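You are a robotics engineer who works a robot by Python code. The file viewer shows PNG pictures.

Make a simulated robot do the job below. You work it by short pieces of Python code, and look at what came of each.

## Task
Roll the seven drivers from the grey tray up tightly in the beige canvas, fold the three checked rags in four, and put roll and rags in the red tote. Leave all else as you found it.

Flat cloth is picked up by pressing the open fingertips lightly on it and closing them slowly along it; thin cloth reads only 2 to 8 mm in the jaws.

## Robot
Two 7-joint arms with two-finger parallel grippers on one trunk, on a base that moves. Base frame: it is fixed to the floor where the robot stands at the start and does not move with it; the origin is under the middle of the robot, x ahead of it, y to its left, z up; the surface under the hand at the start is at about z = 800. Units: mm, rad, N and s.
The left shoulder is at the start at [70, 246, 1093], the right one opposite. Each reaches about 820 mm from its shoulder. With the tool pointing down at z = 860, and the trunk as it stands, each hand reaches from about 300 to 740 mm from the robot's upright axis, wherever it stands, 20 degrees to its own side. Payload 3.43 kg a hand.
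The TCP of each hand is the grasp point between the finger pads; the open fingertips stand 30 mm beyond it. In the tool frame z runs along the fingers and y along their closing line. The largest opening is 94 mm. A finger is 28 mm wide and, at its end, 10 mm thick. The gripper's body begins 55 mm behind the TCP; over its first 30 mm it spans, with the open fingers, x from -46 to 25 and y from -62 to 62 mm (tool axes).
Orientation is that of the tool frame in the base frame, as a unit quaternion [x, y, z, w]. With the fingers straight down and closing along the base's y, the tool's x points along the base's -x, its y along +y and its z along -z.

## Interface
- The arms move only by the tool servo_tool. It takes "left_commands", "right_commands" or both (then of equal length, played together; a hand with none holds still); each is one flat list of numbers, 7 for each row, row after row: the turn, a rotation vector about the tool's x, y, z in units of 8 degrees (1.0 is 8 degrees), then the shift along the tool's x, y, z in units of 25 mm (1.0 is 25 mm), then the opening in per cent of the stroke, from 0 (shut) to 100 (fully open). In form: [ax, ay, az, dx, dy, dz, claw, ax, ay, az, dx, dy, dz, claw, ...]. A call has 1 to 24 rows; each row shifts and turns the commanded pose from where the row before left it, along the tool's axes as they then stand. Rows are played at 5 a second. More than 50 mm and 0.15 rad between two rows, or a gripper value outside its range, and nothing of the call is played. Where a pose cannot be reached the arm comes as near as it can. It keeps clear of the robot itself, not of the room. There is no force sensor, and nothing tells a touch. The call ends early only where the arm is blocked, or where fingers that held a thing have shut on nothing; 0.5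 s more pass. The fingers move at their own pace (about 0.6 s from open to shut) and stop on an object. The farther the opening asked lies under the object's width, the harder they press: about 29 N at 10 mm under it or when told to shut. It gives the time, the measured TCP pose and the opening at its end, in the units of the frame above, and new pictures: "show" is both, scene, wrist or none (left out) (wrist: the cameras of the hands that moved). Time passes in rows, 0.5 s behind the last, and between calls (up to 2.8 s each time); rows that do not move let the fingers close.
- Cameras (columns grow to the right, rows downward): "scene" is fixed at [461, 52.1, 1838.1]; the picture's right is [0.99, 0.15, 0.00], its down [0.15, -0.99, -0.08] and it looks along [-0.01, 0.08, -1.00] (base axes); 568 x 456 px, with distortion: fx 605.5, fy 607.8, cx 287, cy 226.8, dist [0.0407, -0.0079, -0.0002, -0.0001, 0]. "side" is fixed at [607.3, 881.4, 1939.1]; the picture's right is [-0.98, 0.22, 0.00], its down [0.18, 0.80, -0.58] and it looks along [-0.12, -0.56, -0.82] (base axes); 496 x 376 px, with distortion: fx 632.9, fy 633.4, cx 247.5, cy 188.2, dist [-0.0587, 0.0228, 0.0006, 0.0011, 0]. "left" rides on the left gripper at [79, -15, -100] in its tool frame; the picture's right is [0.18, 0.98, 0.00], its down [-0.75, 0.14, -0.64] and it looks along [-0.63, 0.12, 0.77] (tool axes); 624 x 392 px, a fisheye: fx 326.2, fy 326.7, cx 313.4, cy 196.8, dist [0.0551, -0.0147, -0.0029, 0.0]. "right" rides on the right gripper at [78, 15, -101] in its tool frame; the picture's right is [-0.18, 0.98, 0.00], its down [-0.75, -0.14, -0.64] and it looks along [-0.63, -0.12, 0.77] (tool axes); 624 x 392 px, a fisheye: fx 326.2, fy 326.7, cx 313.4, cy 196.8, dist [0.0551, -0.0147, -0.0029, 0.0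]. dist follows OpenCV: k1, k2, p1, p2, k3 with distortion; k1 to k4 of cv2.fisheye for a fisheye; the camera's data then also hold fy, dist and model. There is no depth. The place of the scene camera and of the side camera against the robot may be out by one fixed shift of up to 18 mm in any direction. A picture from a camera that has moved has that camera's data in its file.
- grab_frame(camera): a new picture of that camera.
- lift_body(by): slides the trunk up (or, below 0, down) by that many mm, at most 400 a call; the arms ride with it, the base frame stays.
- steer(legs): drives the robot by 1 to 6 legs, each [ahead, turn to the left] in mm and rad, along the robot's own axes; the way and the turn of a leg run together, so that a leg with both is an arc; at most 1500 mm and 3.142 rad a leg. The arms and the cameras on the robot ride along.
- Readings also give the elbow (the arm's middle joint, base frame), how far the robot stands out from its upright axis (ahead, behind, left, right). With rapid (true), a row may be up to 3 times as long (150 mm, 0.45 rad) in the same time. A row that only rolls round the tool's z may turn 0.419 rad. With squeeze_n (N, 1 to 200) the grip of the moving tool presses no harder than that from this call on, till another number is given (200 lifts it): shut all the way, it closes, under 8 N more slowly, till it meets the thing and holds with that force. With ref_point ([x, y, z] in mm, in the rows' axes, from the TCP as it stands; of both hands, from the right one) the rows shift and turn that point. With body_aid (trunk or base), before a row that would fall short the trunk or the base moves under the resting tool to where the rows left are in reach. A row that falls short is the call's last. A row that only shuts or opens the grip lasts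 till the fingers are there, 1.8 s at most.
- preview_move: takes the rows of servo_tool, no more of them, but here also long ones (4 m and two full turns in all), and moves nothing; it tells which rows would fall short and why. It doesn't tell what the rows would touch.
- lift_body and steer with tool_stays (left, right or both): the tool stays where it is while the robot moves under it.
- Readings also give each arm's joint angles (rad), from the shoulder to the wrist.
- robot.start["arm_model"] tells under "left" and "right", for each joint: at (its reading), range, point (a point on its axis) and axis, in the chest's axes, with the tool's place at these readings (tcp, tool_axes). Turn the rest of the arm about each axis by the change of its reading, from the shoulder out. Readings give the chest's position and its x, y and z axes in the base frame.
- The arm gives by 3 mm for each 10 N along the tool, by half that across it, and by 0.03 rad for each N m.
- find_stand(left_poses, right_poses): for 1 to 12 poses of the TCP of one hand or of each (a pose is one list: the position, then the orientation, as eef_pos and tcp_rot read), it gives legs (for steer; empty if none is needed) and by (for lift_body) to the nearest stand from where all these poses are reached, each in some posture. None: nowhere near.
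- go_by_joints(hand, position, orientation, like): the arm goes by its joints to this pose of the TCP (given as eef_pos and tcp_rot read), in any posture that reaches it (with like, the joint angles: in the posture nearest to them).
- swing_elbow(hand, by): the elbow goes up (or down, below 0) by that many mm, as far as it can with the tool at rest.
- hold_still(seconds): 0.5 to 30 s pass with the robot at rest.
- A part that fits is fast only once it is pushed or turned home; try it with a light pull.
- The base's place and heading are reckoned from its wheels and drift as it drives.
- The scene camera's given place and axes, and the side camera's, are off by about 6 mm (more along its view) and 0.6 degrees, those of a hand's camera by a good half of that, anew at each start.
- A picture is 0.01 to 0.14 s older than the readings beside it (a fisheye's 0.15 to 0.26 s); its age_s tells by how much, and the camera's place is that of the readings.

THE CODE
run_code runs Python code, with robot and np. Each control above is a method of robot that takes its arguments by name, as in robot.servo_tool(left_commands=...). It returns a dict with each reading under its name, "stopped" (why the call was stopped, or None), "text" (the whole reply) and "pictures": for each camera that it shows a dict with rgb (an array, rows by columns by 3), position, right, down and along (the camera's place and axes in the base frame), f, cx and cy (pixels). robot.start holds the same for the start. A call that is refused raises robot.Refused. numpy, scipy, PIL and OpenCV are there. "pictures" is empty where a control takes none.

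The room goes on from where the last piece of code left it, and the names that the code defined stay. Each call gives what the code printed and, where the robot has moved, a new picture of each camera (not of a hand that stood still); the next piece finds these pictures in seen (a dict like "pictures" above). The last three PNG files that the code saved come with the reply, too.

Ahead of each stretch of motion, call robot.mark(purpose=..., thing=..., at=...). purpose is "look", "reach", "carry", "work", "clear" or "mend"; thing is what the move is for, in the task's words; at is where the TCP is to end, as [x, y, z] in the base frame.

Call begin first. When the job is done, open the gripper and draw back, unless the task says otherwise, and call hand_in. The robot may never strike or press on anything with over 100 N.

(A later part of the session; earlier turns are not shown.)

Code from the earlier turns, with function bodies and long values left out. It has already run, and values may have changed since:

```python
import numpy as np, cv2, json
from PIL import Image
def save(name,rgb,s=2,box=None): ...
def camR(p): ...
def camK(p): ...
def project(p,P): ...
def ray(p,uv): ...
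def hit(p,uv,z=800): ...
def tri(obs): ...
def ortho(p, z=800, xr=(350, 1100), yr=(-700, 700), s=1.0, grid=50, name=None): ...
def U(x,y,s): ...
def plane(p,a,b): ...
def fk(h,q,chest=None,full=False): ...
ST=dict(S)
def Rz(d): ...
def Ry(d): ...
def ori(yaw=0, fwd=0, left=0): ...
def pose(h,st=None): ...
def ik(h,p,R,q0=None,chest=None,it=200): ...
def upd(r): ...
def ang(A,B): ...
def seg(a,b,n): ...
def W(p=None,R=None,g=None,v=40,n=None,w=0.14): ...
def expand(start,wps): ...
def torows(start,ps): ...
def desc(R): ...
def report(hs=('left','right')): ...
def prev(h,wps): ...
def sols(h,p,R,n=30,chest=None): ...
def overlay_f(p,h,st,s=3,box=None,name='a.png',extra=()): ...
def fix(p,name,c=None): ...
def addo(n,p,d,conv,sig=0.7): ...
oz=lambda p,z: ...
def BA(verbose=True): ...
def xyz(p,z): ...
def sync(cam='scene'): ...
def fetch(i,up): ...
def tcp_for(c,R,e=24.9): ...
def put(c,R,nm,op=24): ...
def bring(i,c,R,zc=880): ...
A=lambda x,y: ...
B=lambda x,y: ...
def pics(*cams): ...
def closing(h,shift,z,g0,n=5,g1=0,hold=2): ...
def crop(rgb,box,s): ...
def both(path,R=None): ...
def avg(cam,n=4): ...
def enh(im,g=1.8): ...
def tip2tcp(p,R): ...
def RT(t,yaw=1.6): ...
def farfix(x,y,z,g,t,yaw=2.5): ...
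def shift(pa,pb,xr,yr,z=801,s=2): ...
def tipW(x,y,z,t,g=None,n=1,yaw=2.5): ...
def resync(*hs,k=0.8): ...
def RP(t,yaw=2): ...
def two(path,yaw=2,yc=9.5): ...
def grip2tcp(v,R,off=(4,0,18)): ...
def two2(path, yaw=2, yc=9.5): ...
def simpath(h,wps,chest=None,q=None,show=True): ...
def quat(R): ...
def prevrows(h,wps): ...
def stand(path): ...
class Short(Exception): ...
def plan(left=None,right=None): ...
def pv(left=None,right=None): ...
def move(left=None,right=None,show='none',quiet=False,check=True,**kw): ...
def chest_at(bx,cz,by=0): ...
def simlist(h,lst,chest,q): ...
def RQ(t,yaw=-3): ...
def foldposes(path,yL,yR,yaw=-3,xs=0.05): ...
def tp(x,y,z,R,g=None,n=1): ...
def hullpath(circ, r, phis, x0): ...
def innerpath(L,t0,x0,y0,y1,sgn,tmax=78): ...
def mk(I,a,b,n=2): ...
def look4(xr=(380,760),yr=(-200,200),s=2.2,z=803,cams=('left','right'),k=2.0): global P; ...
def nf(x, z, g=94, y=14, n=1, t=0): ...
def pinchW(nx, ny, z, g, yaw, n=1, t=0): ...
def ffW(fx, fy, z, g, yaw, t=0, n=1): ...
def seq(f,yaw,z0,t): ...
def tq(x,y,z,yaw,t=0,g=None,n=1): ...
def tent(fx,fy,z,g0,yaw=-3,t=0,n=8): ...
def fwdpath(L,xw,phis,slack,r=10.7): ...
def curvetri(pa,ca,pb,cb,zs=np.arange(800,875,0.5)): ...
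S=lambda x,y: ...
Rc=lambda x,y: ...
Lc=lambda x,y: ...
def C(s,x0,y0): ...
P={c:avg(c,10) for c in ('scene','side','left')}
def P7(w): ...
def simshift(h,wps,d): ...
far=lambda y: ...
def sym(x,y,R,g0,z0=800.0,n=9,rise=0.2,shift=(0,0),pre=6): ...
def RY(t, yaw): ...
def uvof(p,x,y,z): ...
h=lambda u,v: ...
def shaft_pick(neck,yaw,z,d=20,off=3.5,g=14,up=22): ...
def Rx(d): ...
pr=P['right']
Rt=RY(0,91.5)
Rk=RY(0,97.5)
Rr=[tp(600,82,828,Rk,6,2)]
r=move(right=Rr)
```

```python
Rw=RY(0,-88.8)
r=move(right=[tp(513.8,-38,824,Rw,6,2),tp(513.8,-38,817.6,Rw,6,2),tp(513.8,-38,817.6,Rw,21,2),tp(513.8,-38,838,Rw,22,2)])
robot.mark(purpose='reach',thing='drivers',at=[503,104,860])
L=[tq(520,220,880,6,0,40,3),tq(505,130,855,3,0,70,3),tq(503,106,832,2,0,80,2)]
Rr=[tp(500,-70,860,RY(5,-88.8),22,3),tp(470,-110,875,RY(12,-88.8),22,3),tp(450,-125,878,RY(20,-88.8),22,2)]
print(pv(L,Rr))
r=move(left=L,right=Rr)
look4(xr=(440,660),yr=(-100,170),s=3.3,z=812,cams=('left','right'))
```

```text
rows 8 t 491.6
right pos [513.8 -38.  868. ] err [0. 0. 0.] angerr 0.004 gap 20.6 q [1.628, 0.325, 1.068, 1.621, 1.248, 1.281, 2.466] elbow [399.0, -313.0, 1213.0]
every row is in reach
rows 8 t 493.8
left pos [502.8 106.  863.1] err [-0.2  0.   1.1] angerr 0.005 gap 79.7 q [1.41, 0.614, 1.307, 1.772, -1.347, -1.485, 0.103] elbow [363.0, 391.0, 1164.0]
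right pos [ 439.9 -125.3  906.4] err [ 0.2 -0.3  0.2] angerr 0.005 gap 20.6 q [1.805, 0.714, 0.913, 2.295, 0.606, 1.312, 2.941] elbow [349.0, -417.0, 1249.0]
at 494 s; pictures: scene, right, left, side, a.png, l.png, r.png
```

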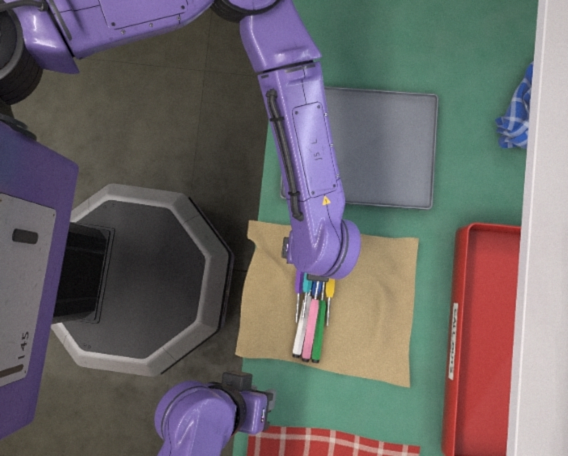

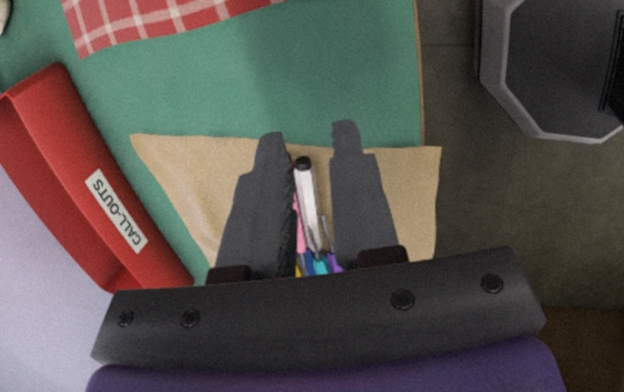

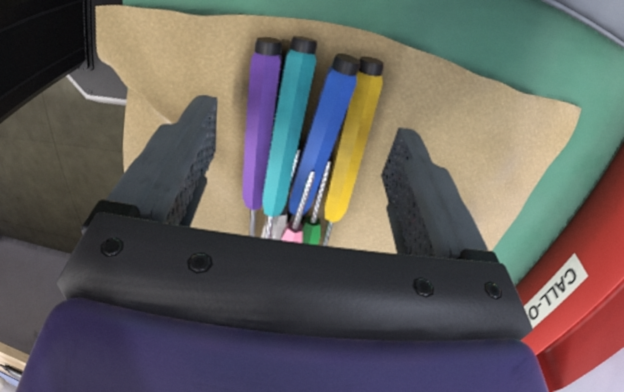

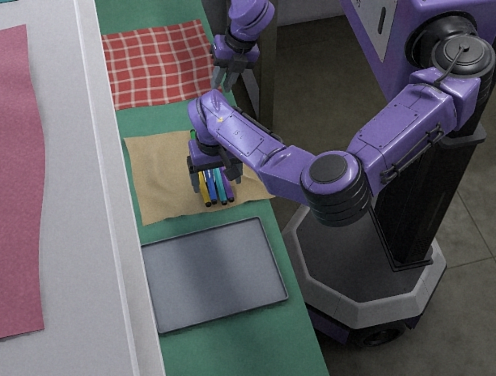

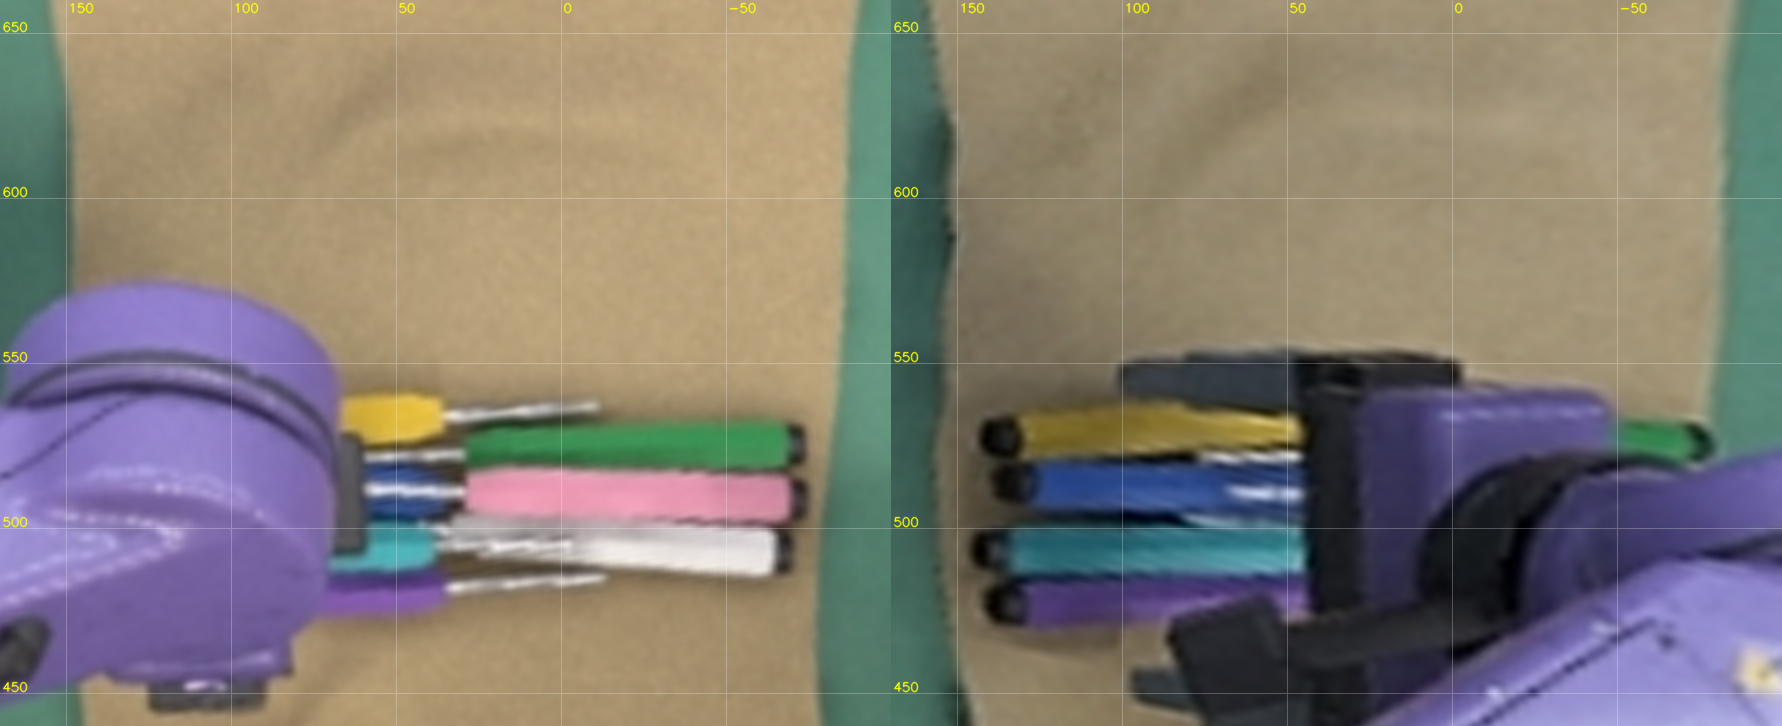

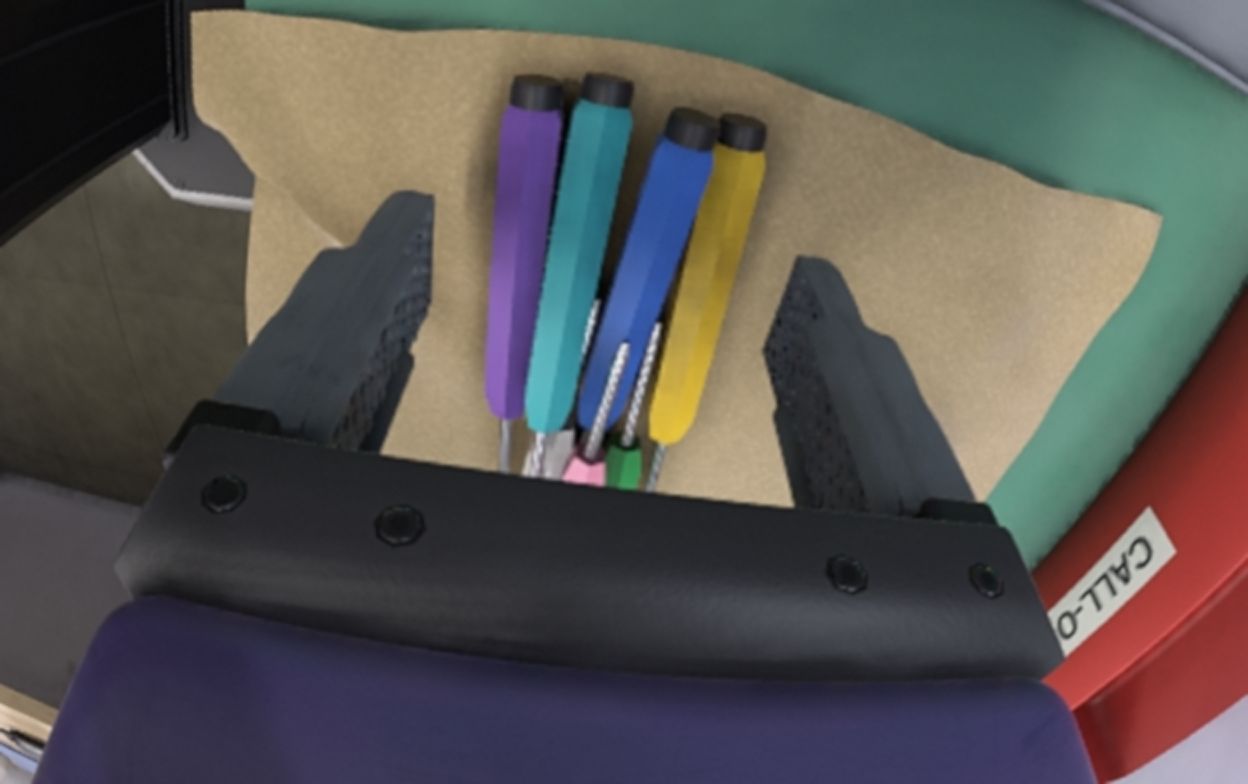

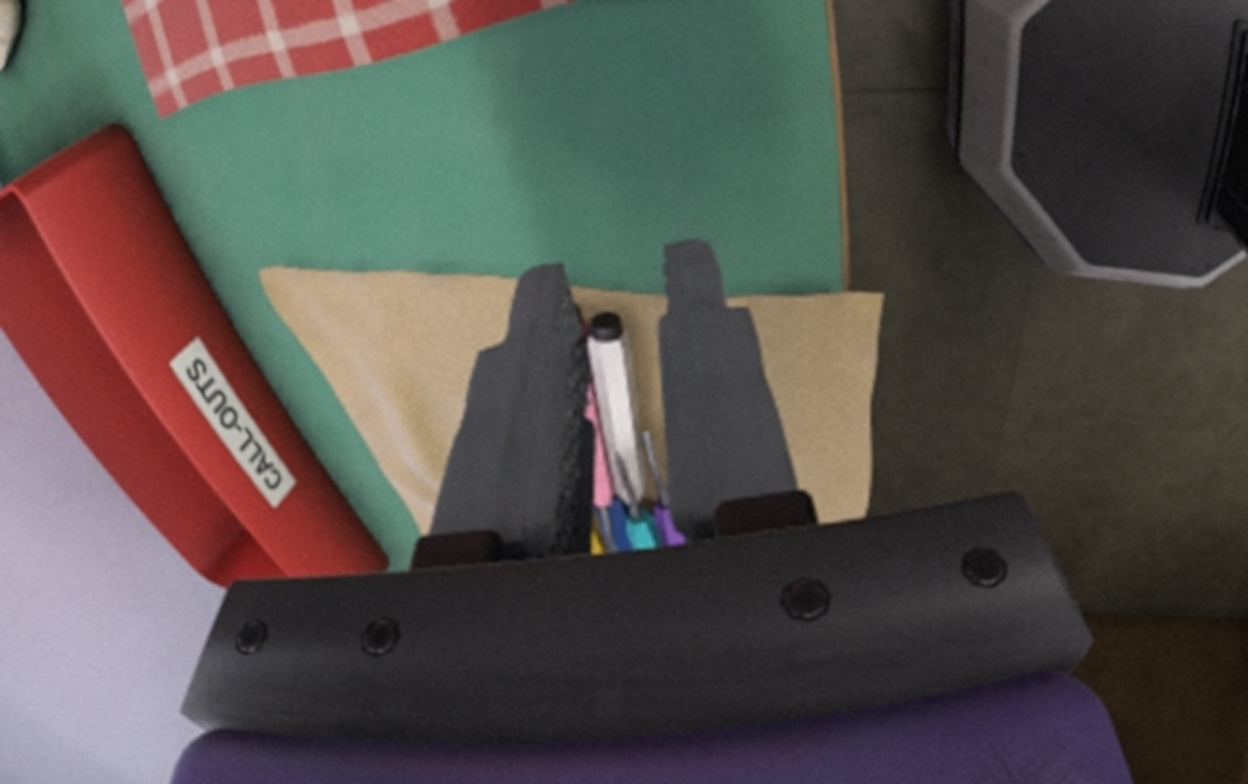

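```python
robot.mark(purpose='mend',thing='drivers',at=[510,-42,835])
Rw=RY(0,-90)
Rr=[tp(480,-85,865,RY(10,-89),45,3),tp(508,-46,838,Rw,58,3),tp(509.5,-42,818,Rw,58,2),tp(509.5,-42,805.2,Rw,58,2)]
L=[W(n=3),tq(504,98,828,1,0,78,3),tq(504,96,818,1,0,78,2),tq(504,96,804.3,1,0,78,2)]
print(pv(L,Rr))
```

```text
every row is in reach
at 494 s; pictures: scene, side
```

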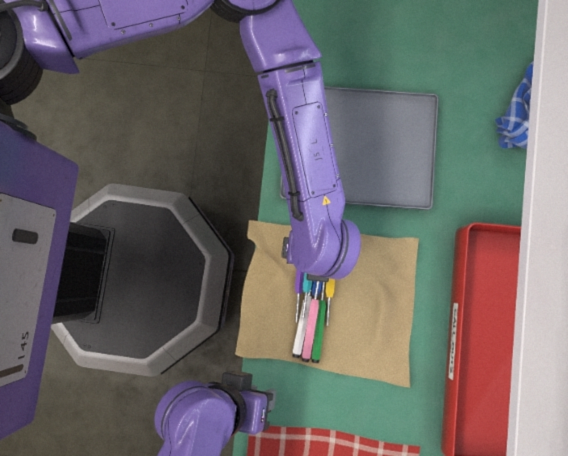

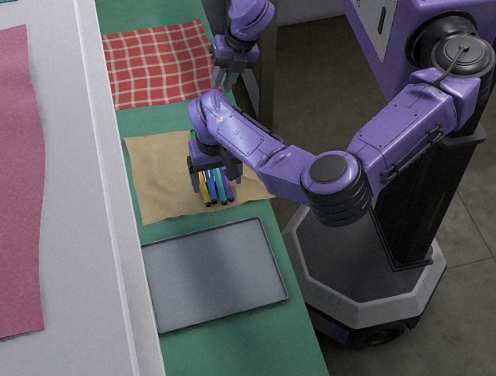

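```python
r=move(left=L,right=Rr)
Rr=[tp(509.7,-42,805.2,Rw,g,1) for g in (53,49,45,42,39,36,33)]+[W(n=2)]
r=move(right=Rr,squeeze_n=7)
look4(xr=(440,660),yr=(-100,170),s=3.3,z=812,cams=('left','right'))
```

```text
rows 10 t 496.4
left pos [504.5  95.4 835.5] err [ 0.5 -0.6  1.2] angerr 0.005 gap 79.7 q [1.368, 0.557, 1.281, 1.7, -1.393, -1.426, 0.066] elbow [368.0, 376.0, 1151.0]
right pos [510.1 -42.3 835.5] err [ 0.6 -0.3  0.3] angerr 0.003 gap 58.1 q [1.494, 0.347, 1.131, 1.587, 1.115, 1.311, 2.484] elbow [396.0, -318.0, 1177.0]
rows 9 t 498.7
right pos [510.3 -42.3 835.2] err [ 0.6 -0.3  0. ] angerr 0.005 gap 34.6 q [1.492, 0.346, 1.131, 1.583, 1.115, 1.311, 2.482] elbow [396.0, -318.0, 1177.0]
at 499 s; pictures: scene, right, left, side, a.png, l.png, r.png
```

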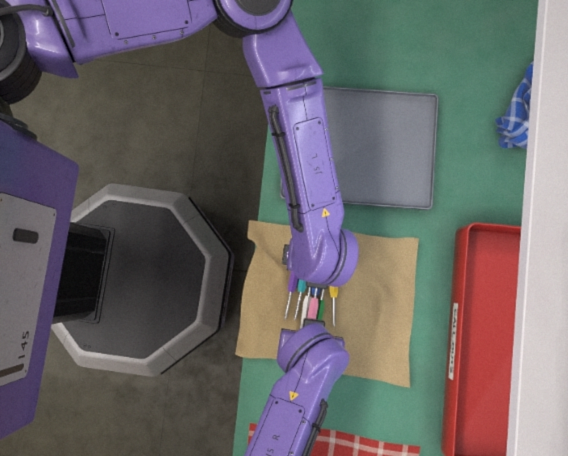

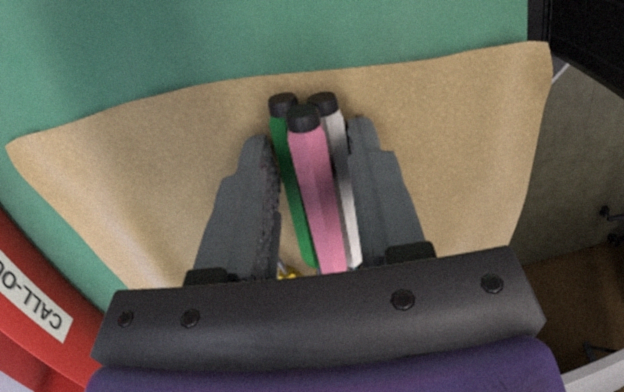

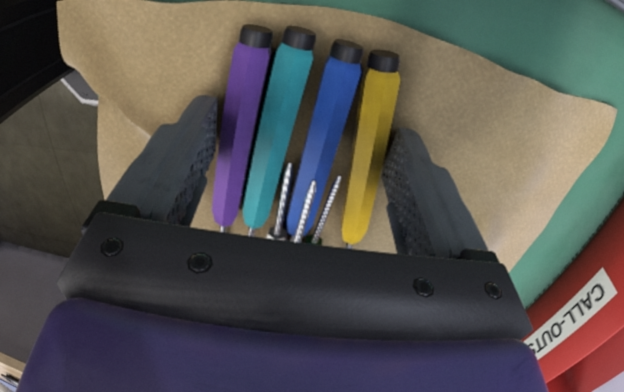

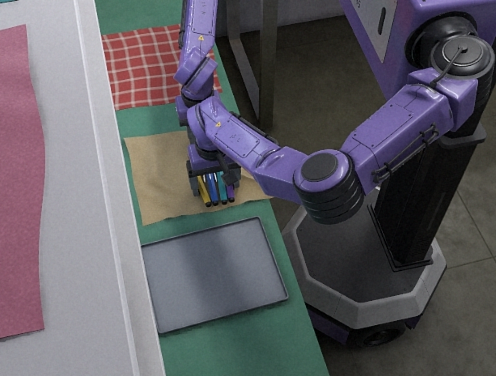

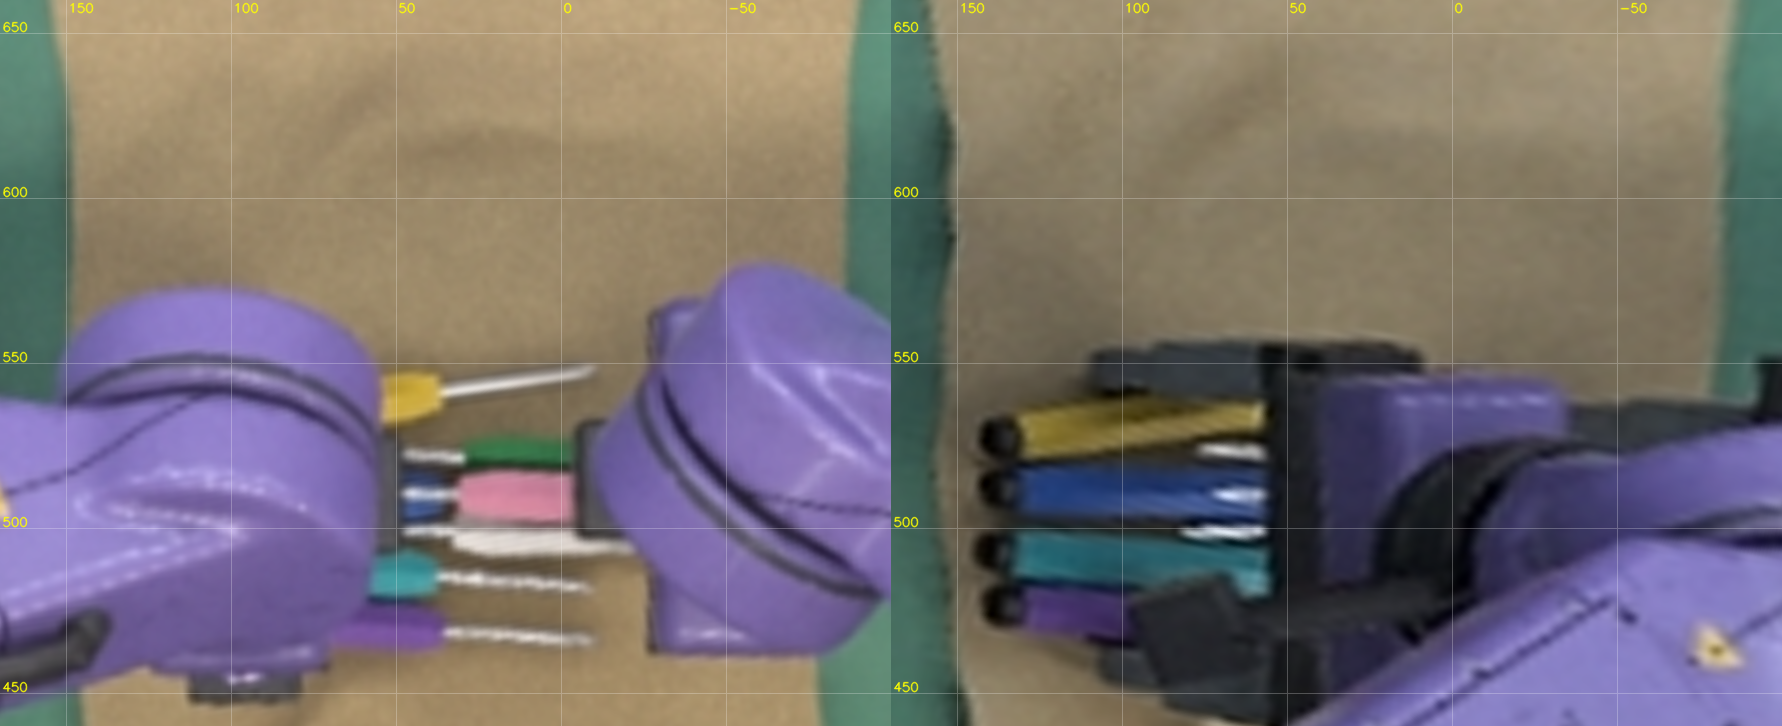

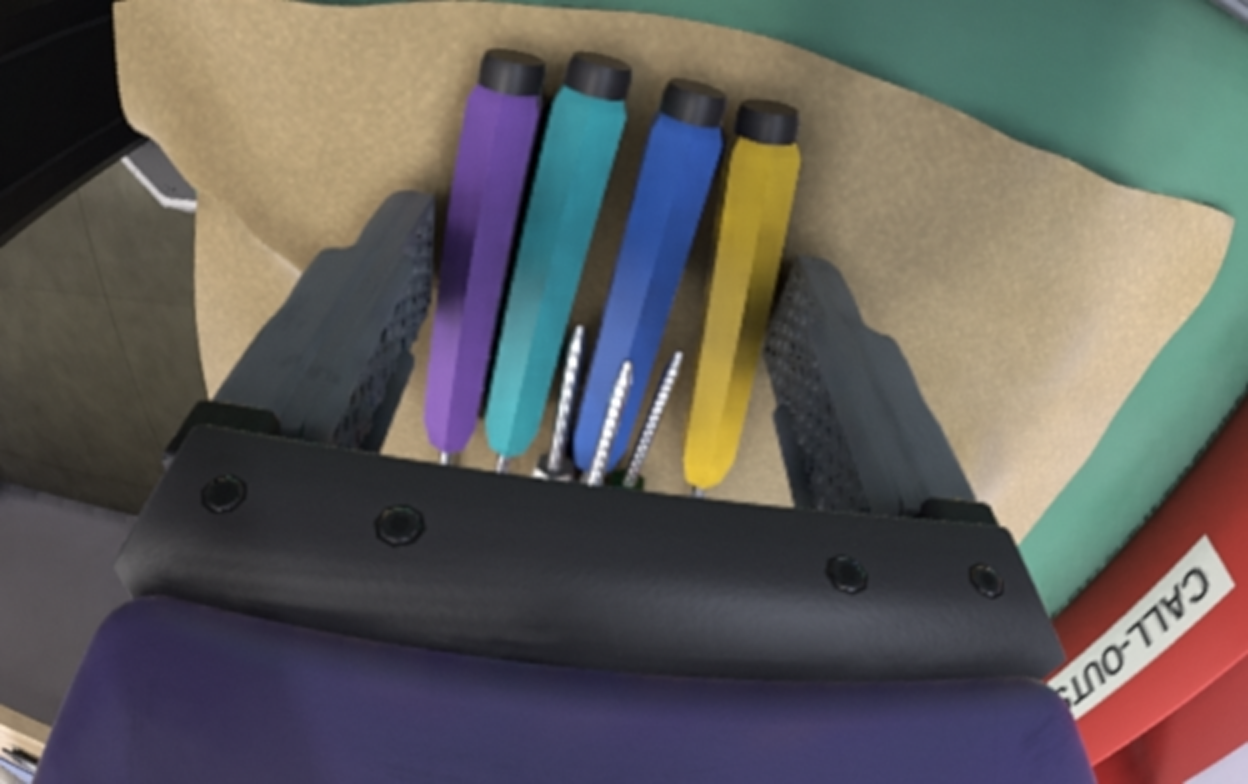

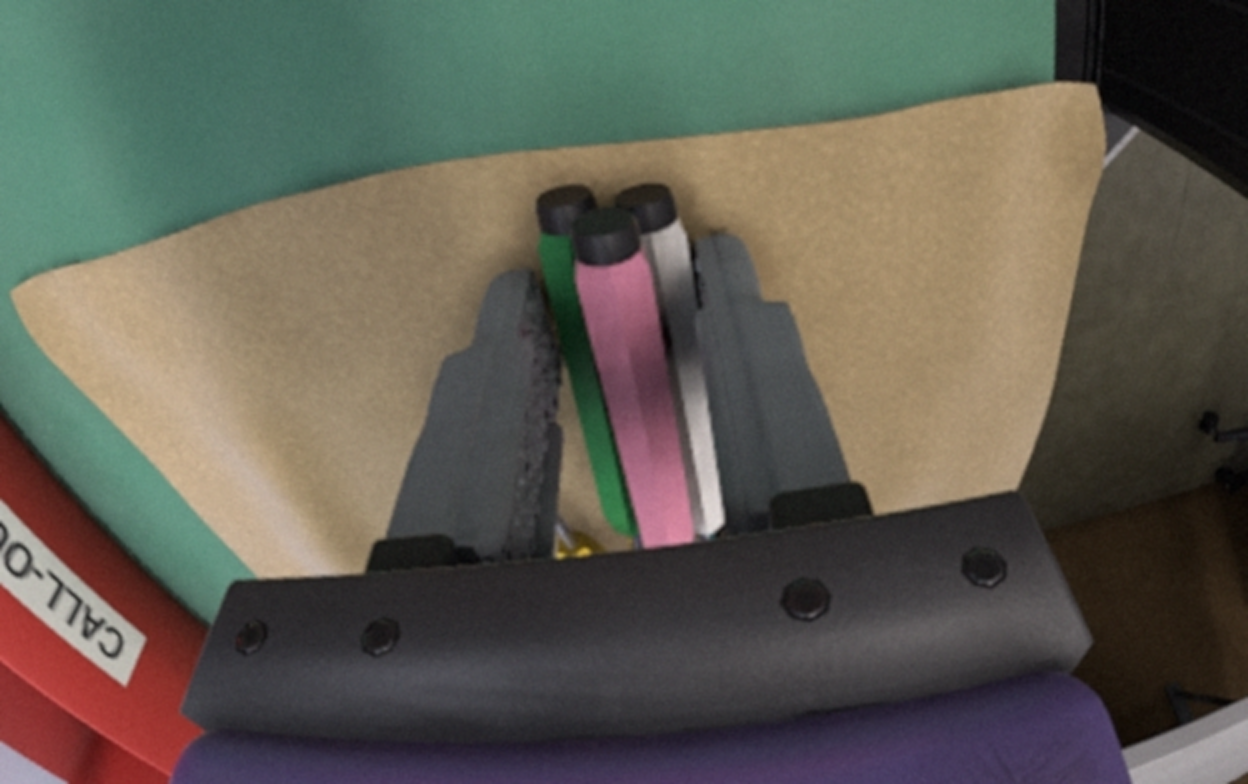

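```python
robot.mark(purpose='mend',thing='drivers',at=[510,96,835])
L=[]
for f in np.linspace(0,1,9)[1:]:
    near=465+(484-465)*f;far=543.5+(537.5-543.5)*min(1,f*2)
    L.append(tq((near+far)/2,96,804.3,1,0,far-near,1))
r=move(left=L+[W(n=2)],squeeze_n=8)
look4(xr=(440,660),yr=(-100,170),s=3.3,z=812,cams=('left','right'))
```

```text
rows 10 t 501.5
left pos [511.3  95.8 835.4] err [ 0.6 -0.2  1.1] angerr 0.006 gap 53.9 q [1.358, 0.548, 1.3, 1.67, -1.384, -1.438, 0.044] elbow [369.0, 374.0, 1148.0]
at 502 s; pictures: scene, left, side, a.png, l.png, r.png
```

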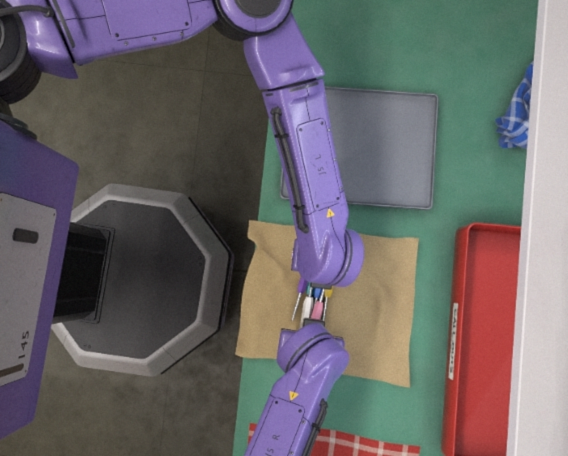

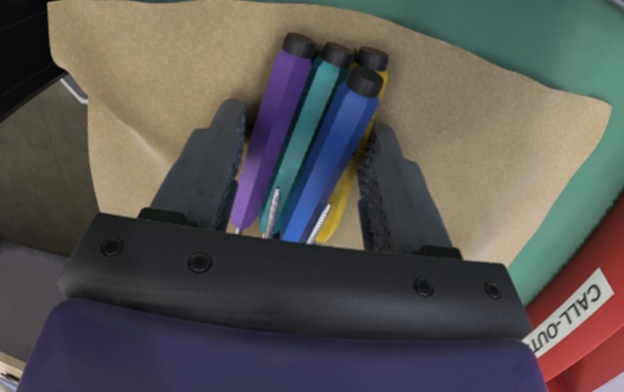

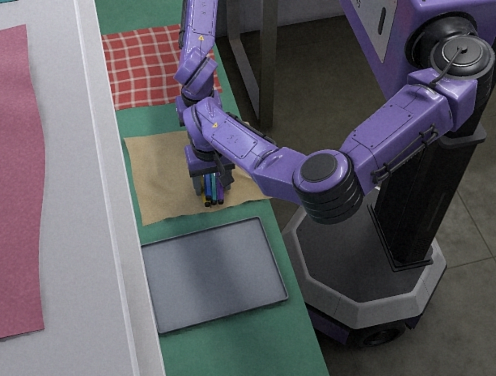

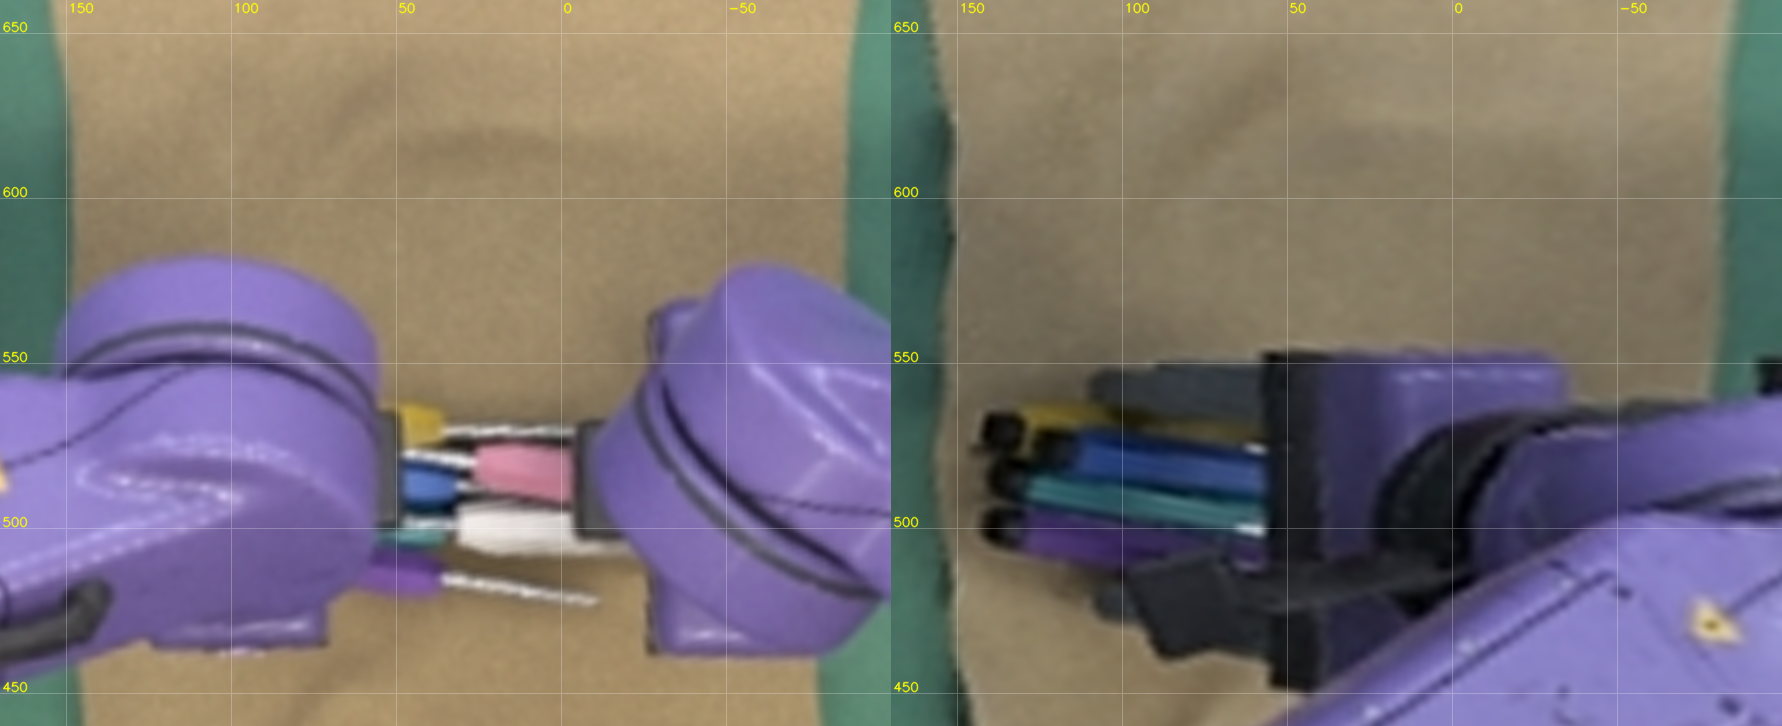

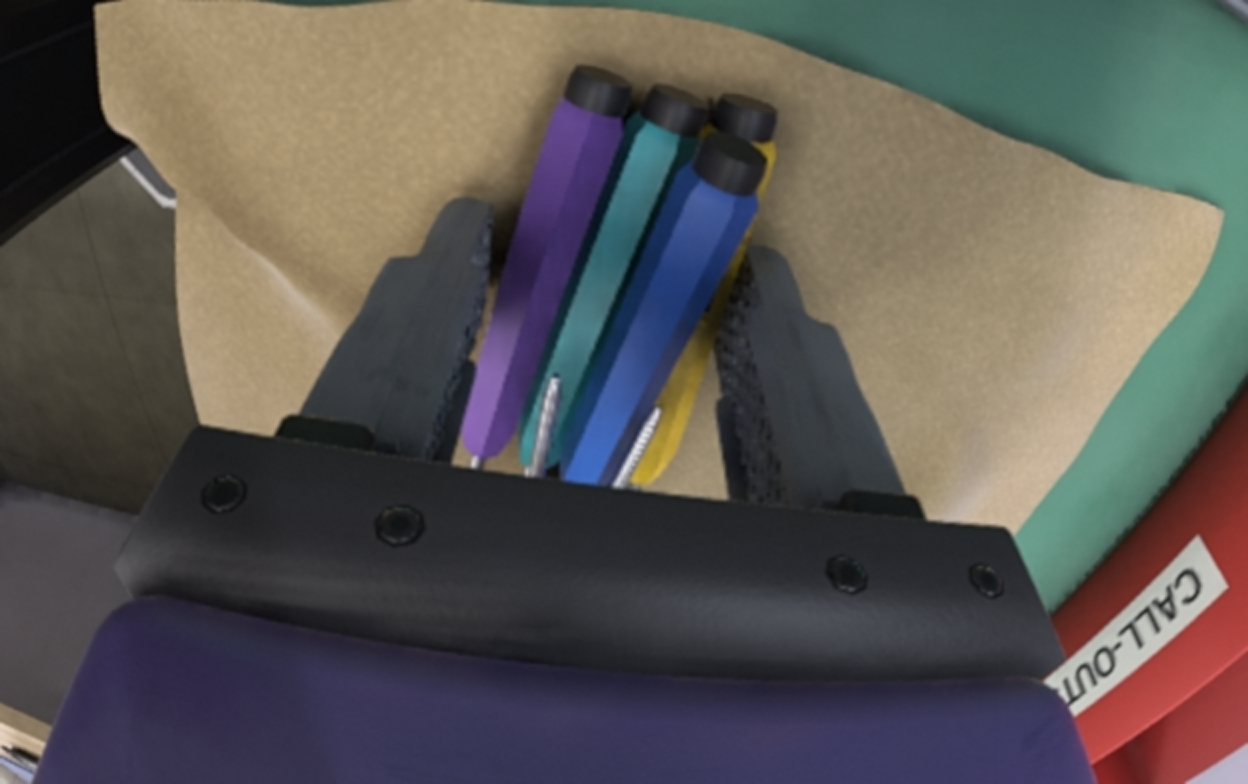

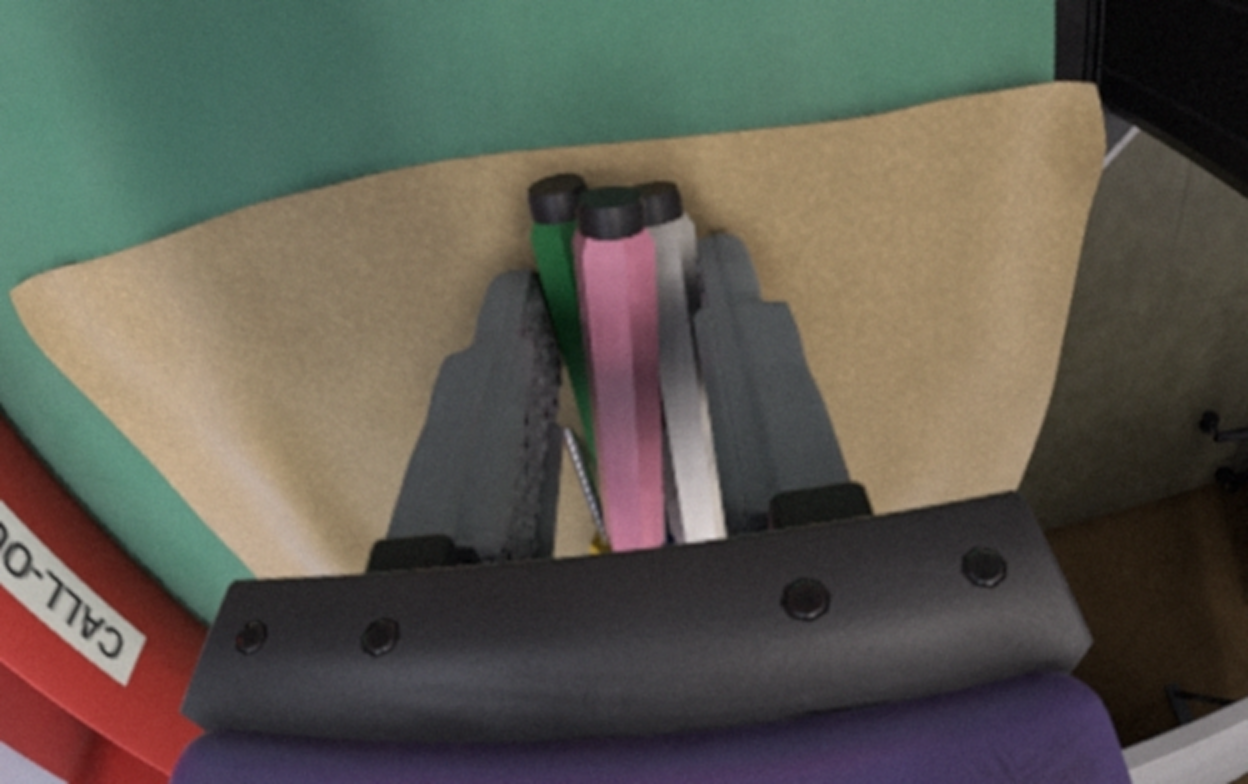

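```python
r=move(left=[tq(512,96,804.3,1,0,51,1),tq(513,96,804.3,1,0,47.5,1),W(n=2)])
p1=avg('left',2)
r=move(left=[tq(513,96,804.5,1,0,51,1),tq(513,96,804.5,1,0,54,1),tq(513,96,804.5,1,0,57,1),W(n=2)],right=[tp(509.7,-42,805.4,Rw,36,1),tp(509.7,-42,805.4,Rw,39,1),tp(509.7,-42,805.4,Rw,42,1),W(n=2)])
look4(xr=(440,660),yr=(-100,170),s=3.3,z=812,cams=('left','right'))
```

```text
rows 4 t 502.5
left pos [512.9  95.9 835.4] err [-0.1 -0.1  1.1] angerr 0.002 gap 48.2 q [1.358, 0.548, 1.3, 1.67, -1.393, -1.436, 0.045] elbow [369.0, 374.0, 1148.0]
rows 5 t 503.9
left pos [513.1  96.  836.1] err [0.1 0.  1.6] angerr 0.002 gap 57.4 q [1.36, 0.548, 1.3, 1.67, -1.391, -1.436, 0.044] elbow [369.0, 374.0, 1149.0]
right pos [509.4 -42.4 834.9] err [-0.3 -0.4 -0.5] angerr 0.005 gap 42.4 q [1.492, 0.347, 1.131, 1.587, 1.114, 1.311, 2.485] elbow [396.0, -319.0, 1177.0]
at 504 s; pictures: scene, right, left, side, a.png, l.png, r.png
```

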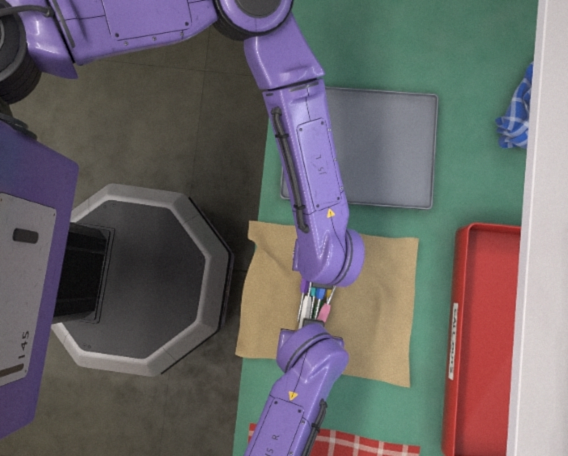

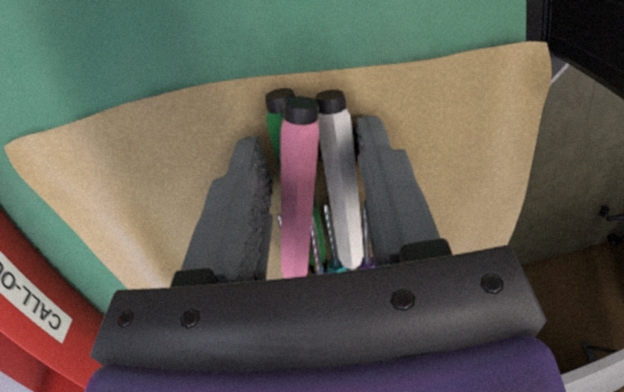

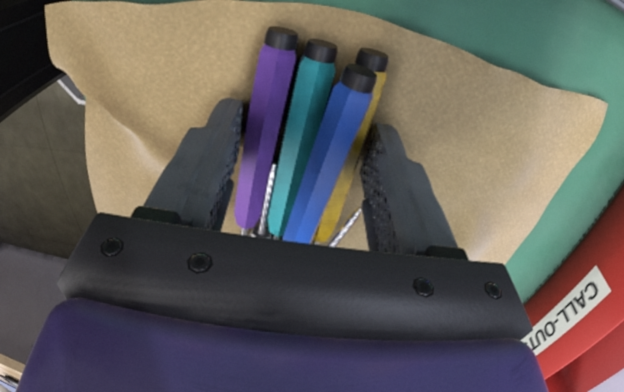

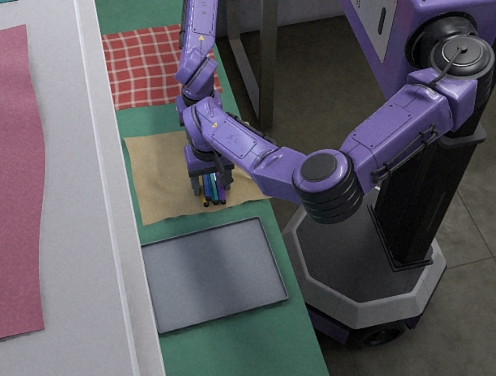

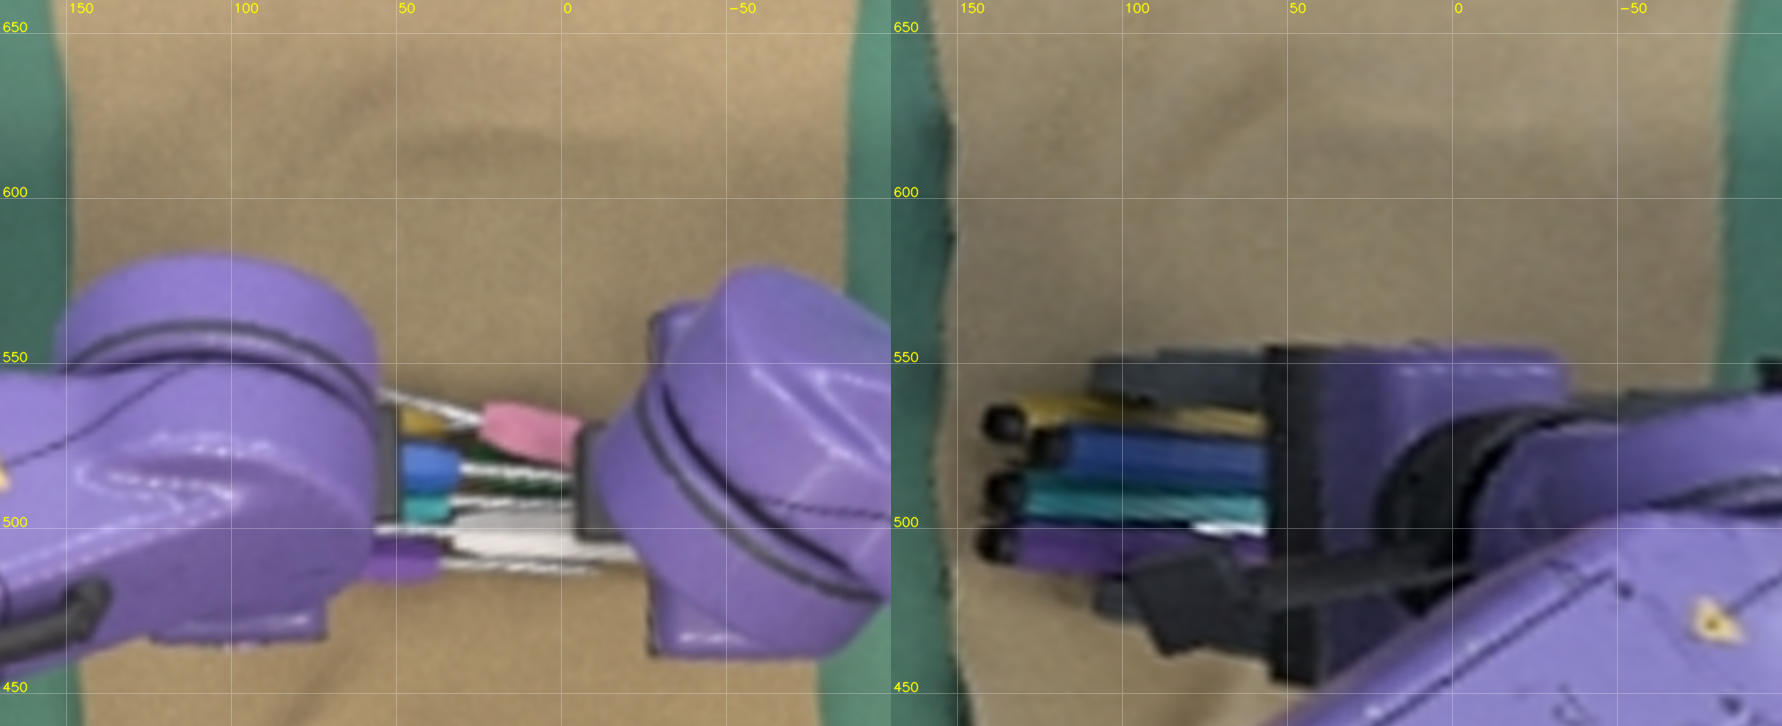

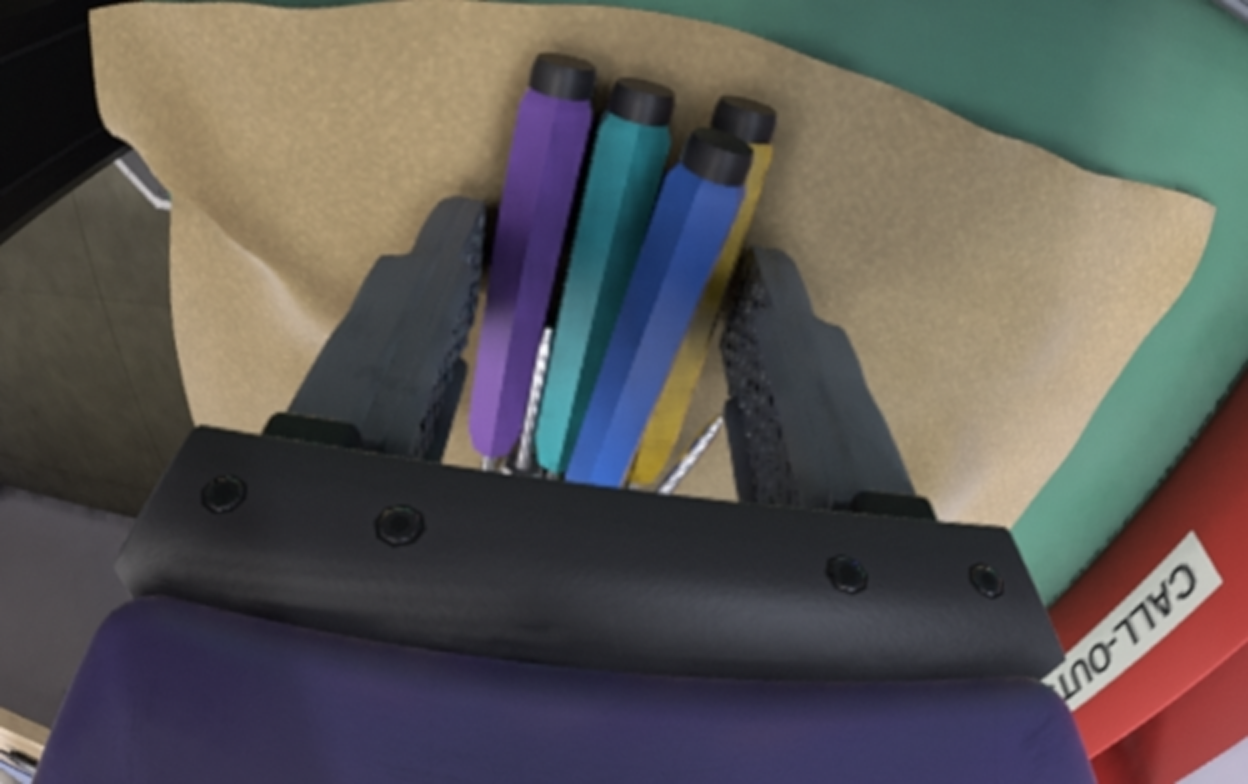

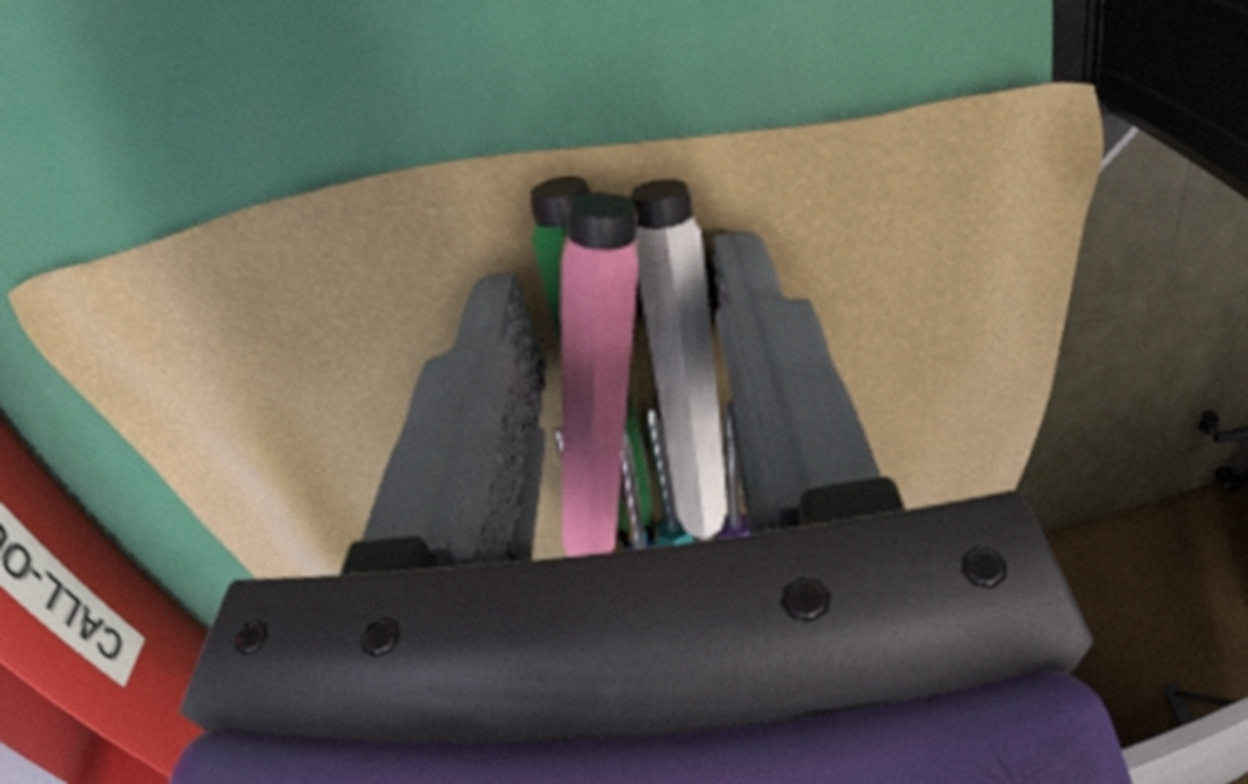

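```python
pr=P['right'];pl=P['left'];ps_=P['scene']
for z in (815,819,823,827): print(z,'cap',np.round(hit(pr,h(603,222),z),1),'neck',np.round(hit(pr,h(590,556),z),1),'tip(l)',np.round(hit(pl,h(722,420),z),1))
print('white cap',hit(pr,h(662,204),809),'green cap',hit(pr,h(561,201),809))
Image.fromarray(ortho(avg('scene',8),822,(470,560),(-30,70),9,grid=10)).save('a.png')
```

```text
815 cap [508.2 -67.  815. ] neck [534.9  36.7 815. ] tip(l) [548.3  65.2 815. ]
819 cap [507.7 -68.8 819. ] neck [533.5  31.4 819. ] tip(l) [546.8  68.6 819. ]
823 cap [507.2 -70.6 823. ] neck [532.1  26.1 823. ] tip(l) [545.3  72.  823. ]
827 cap [506.7 -72.4 827. ] neck [530.7  20.8 827. ] tip(l) [543.8  75.4 827. ]
white cap [496.45124042 -66.04308799 809.        ] green cap [516.3085817 -70.6412267 809.       ]
at 504 s; pictures: a.png
```

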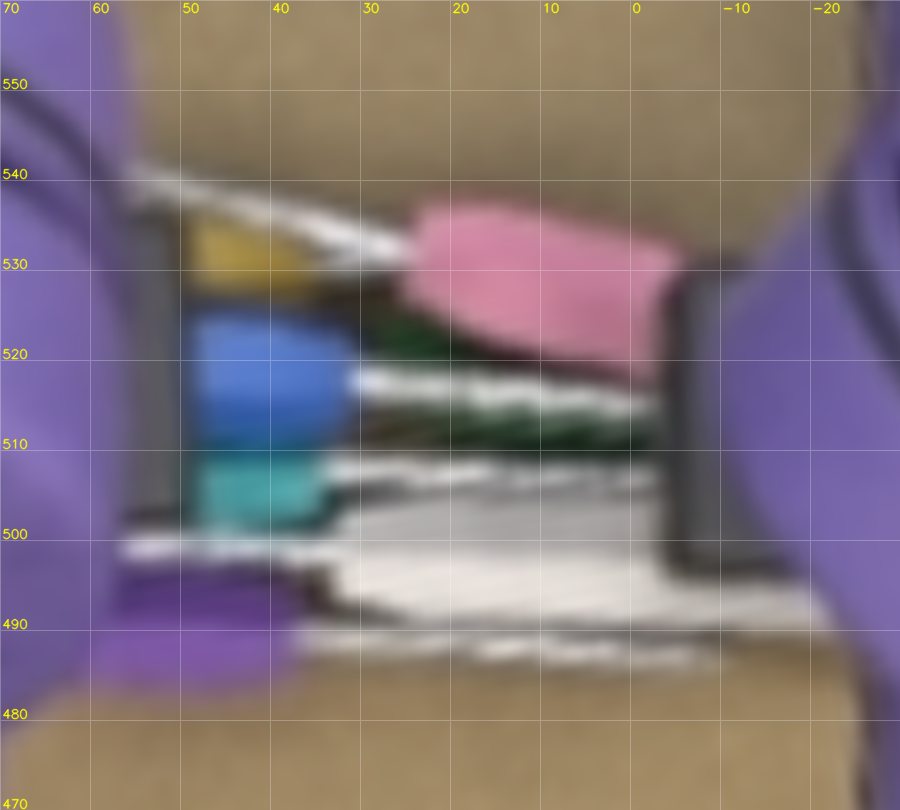

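```python
robot.mark(purpose='mend',thing='pink driver',at=[507,-39,848])
Rk=RY(0,-104)
r=move(right=[tp(510.5,-42,818.6,RY(0,-93),42,2),tp(514,-41,818.4,Rk,26,2),tp(514.4,-41,818.2,Rk,19,1),tp(514.4,-41,818.2,Rk,0,1),W(n=3)],show='wrist')
save('r.png',r['pictures']['right']['rgb'],2)
```

```text
rows 9 t 507.2
right pos [514.3 -41.  847.9] err [-0.1  0.  -0.3] angerr 0.006 gap 15.7 q [1.496, 0.356, 1.166, 1.588, 1.105, 1.356, 2.698] elbow [396.0, -321.0, 1179.0]
at 508 s; pictures: scene, right, side, r.png
```

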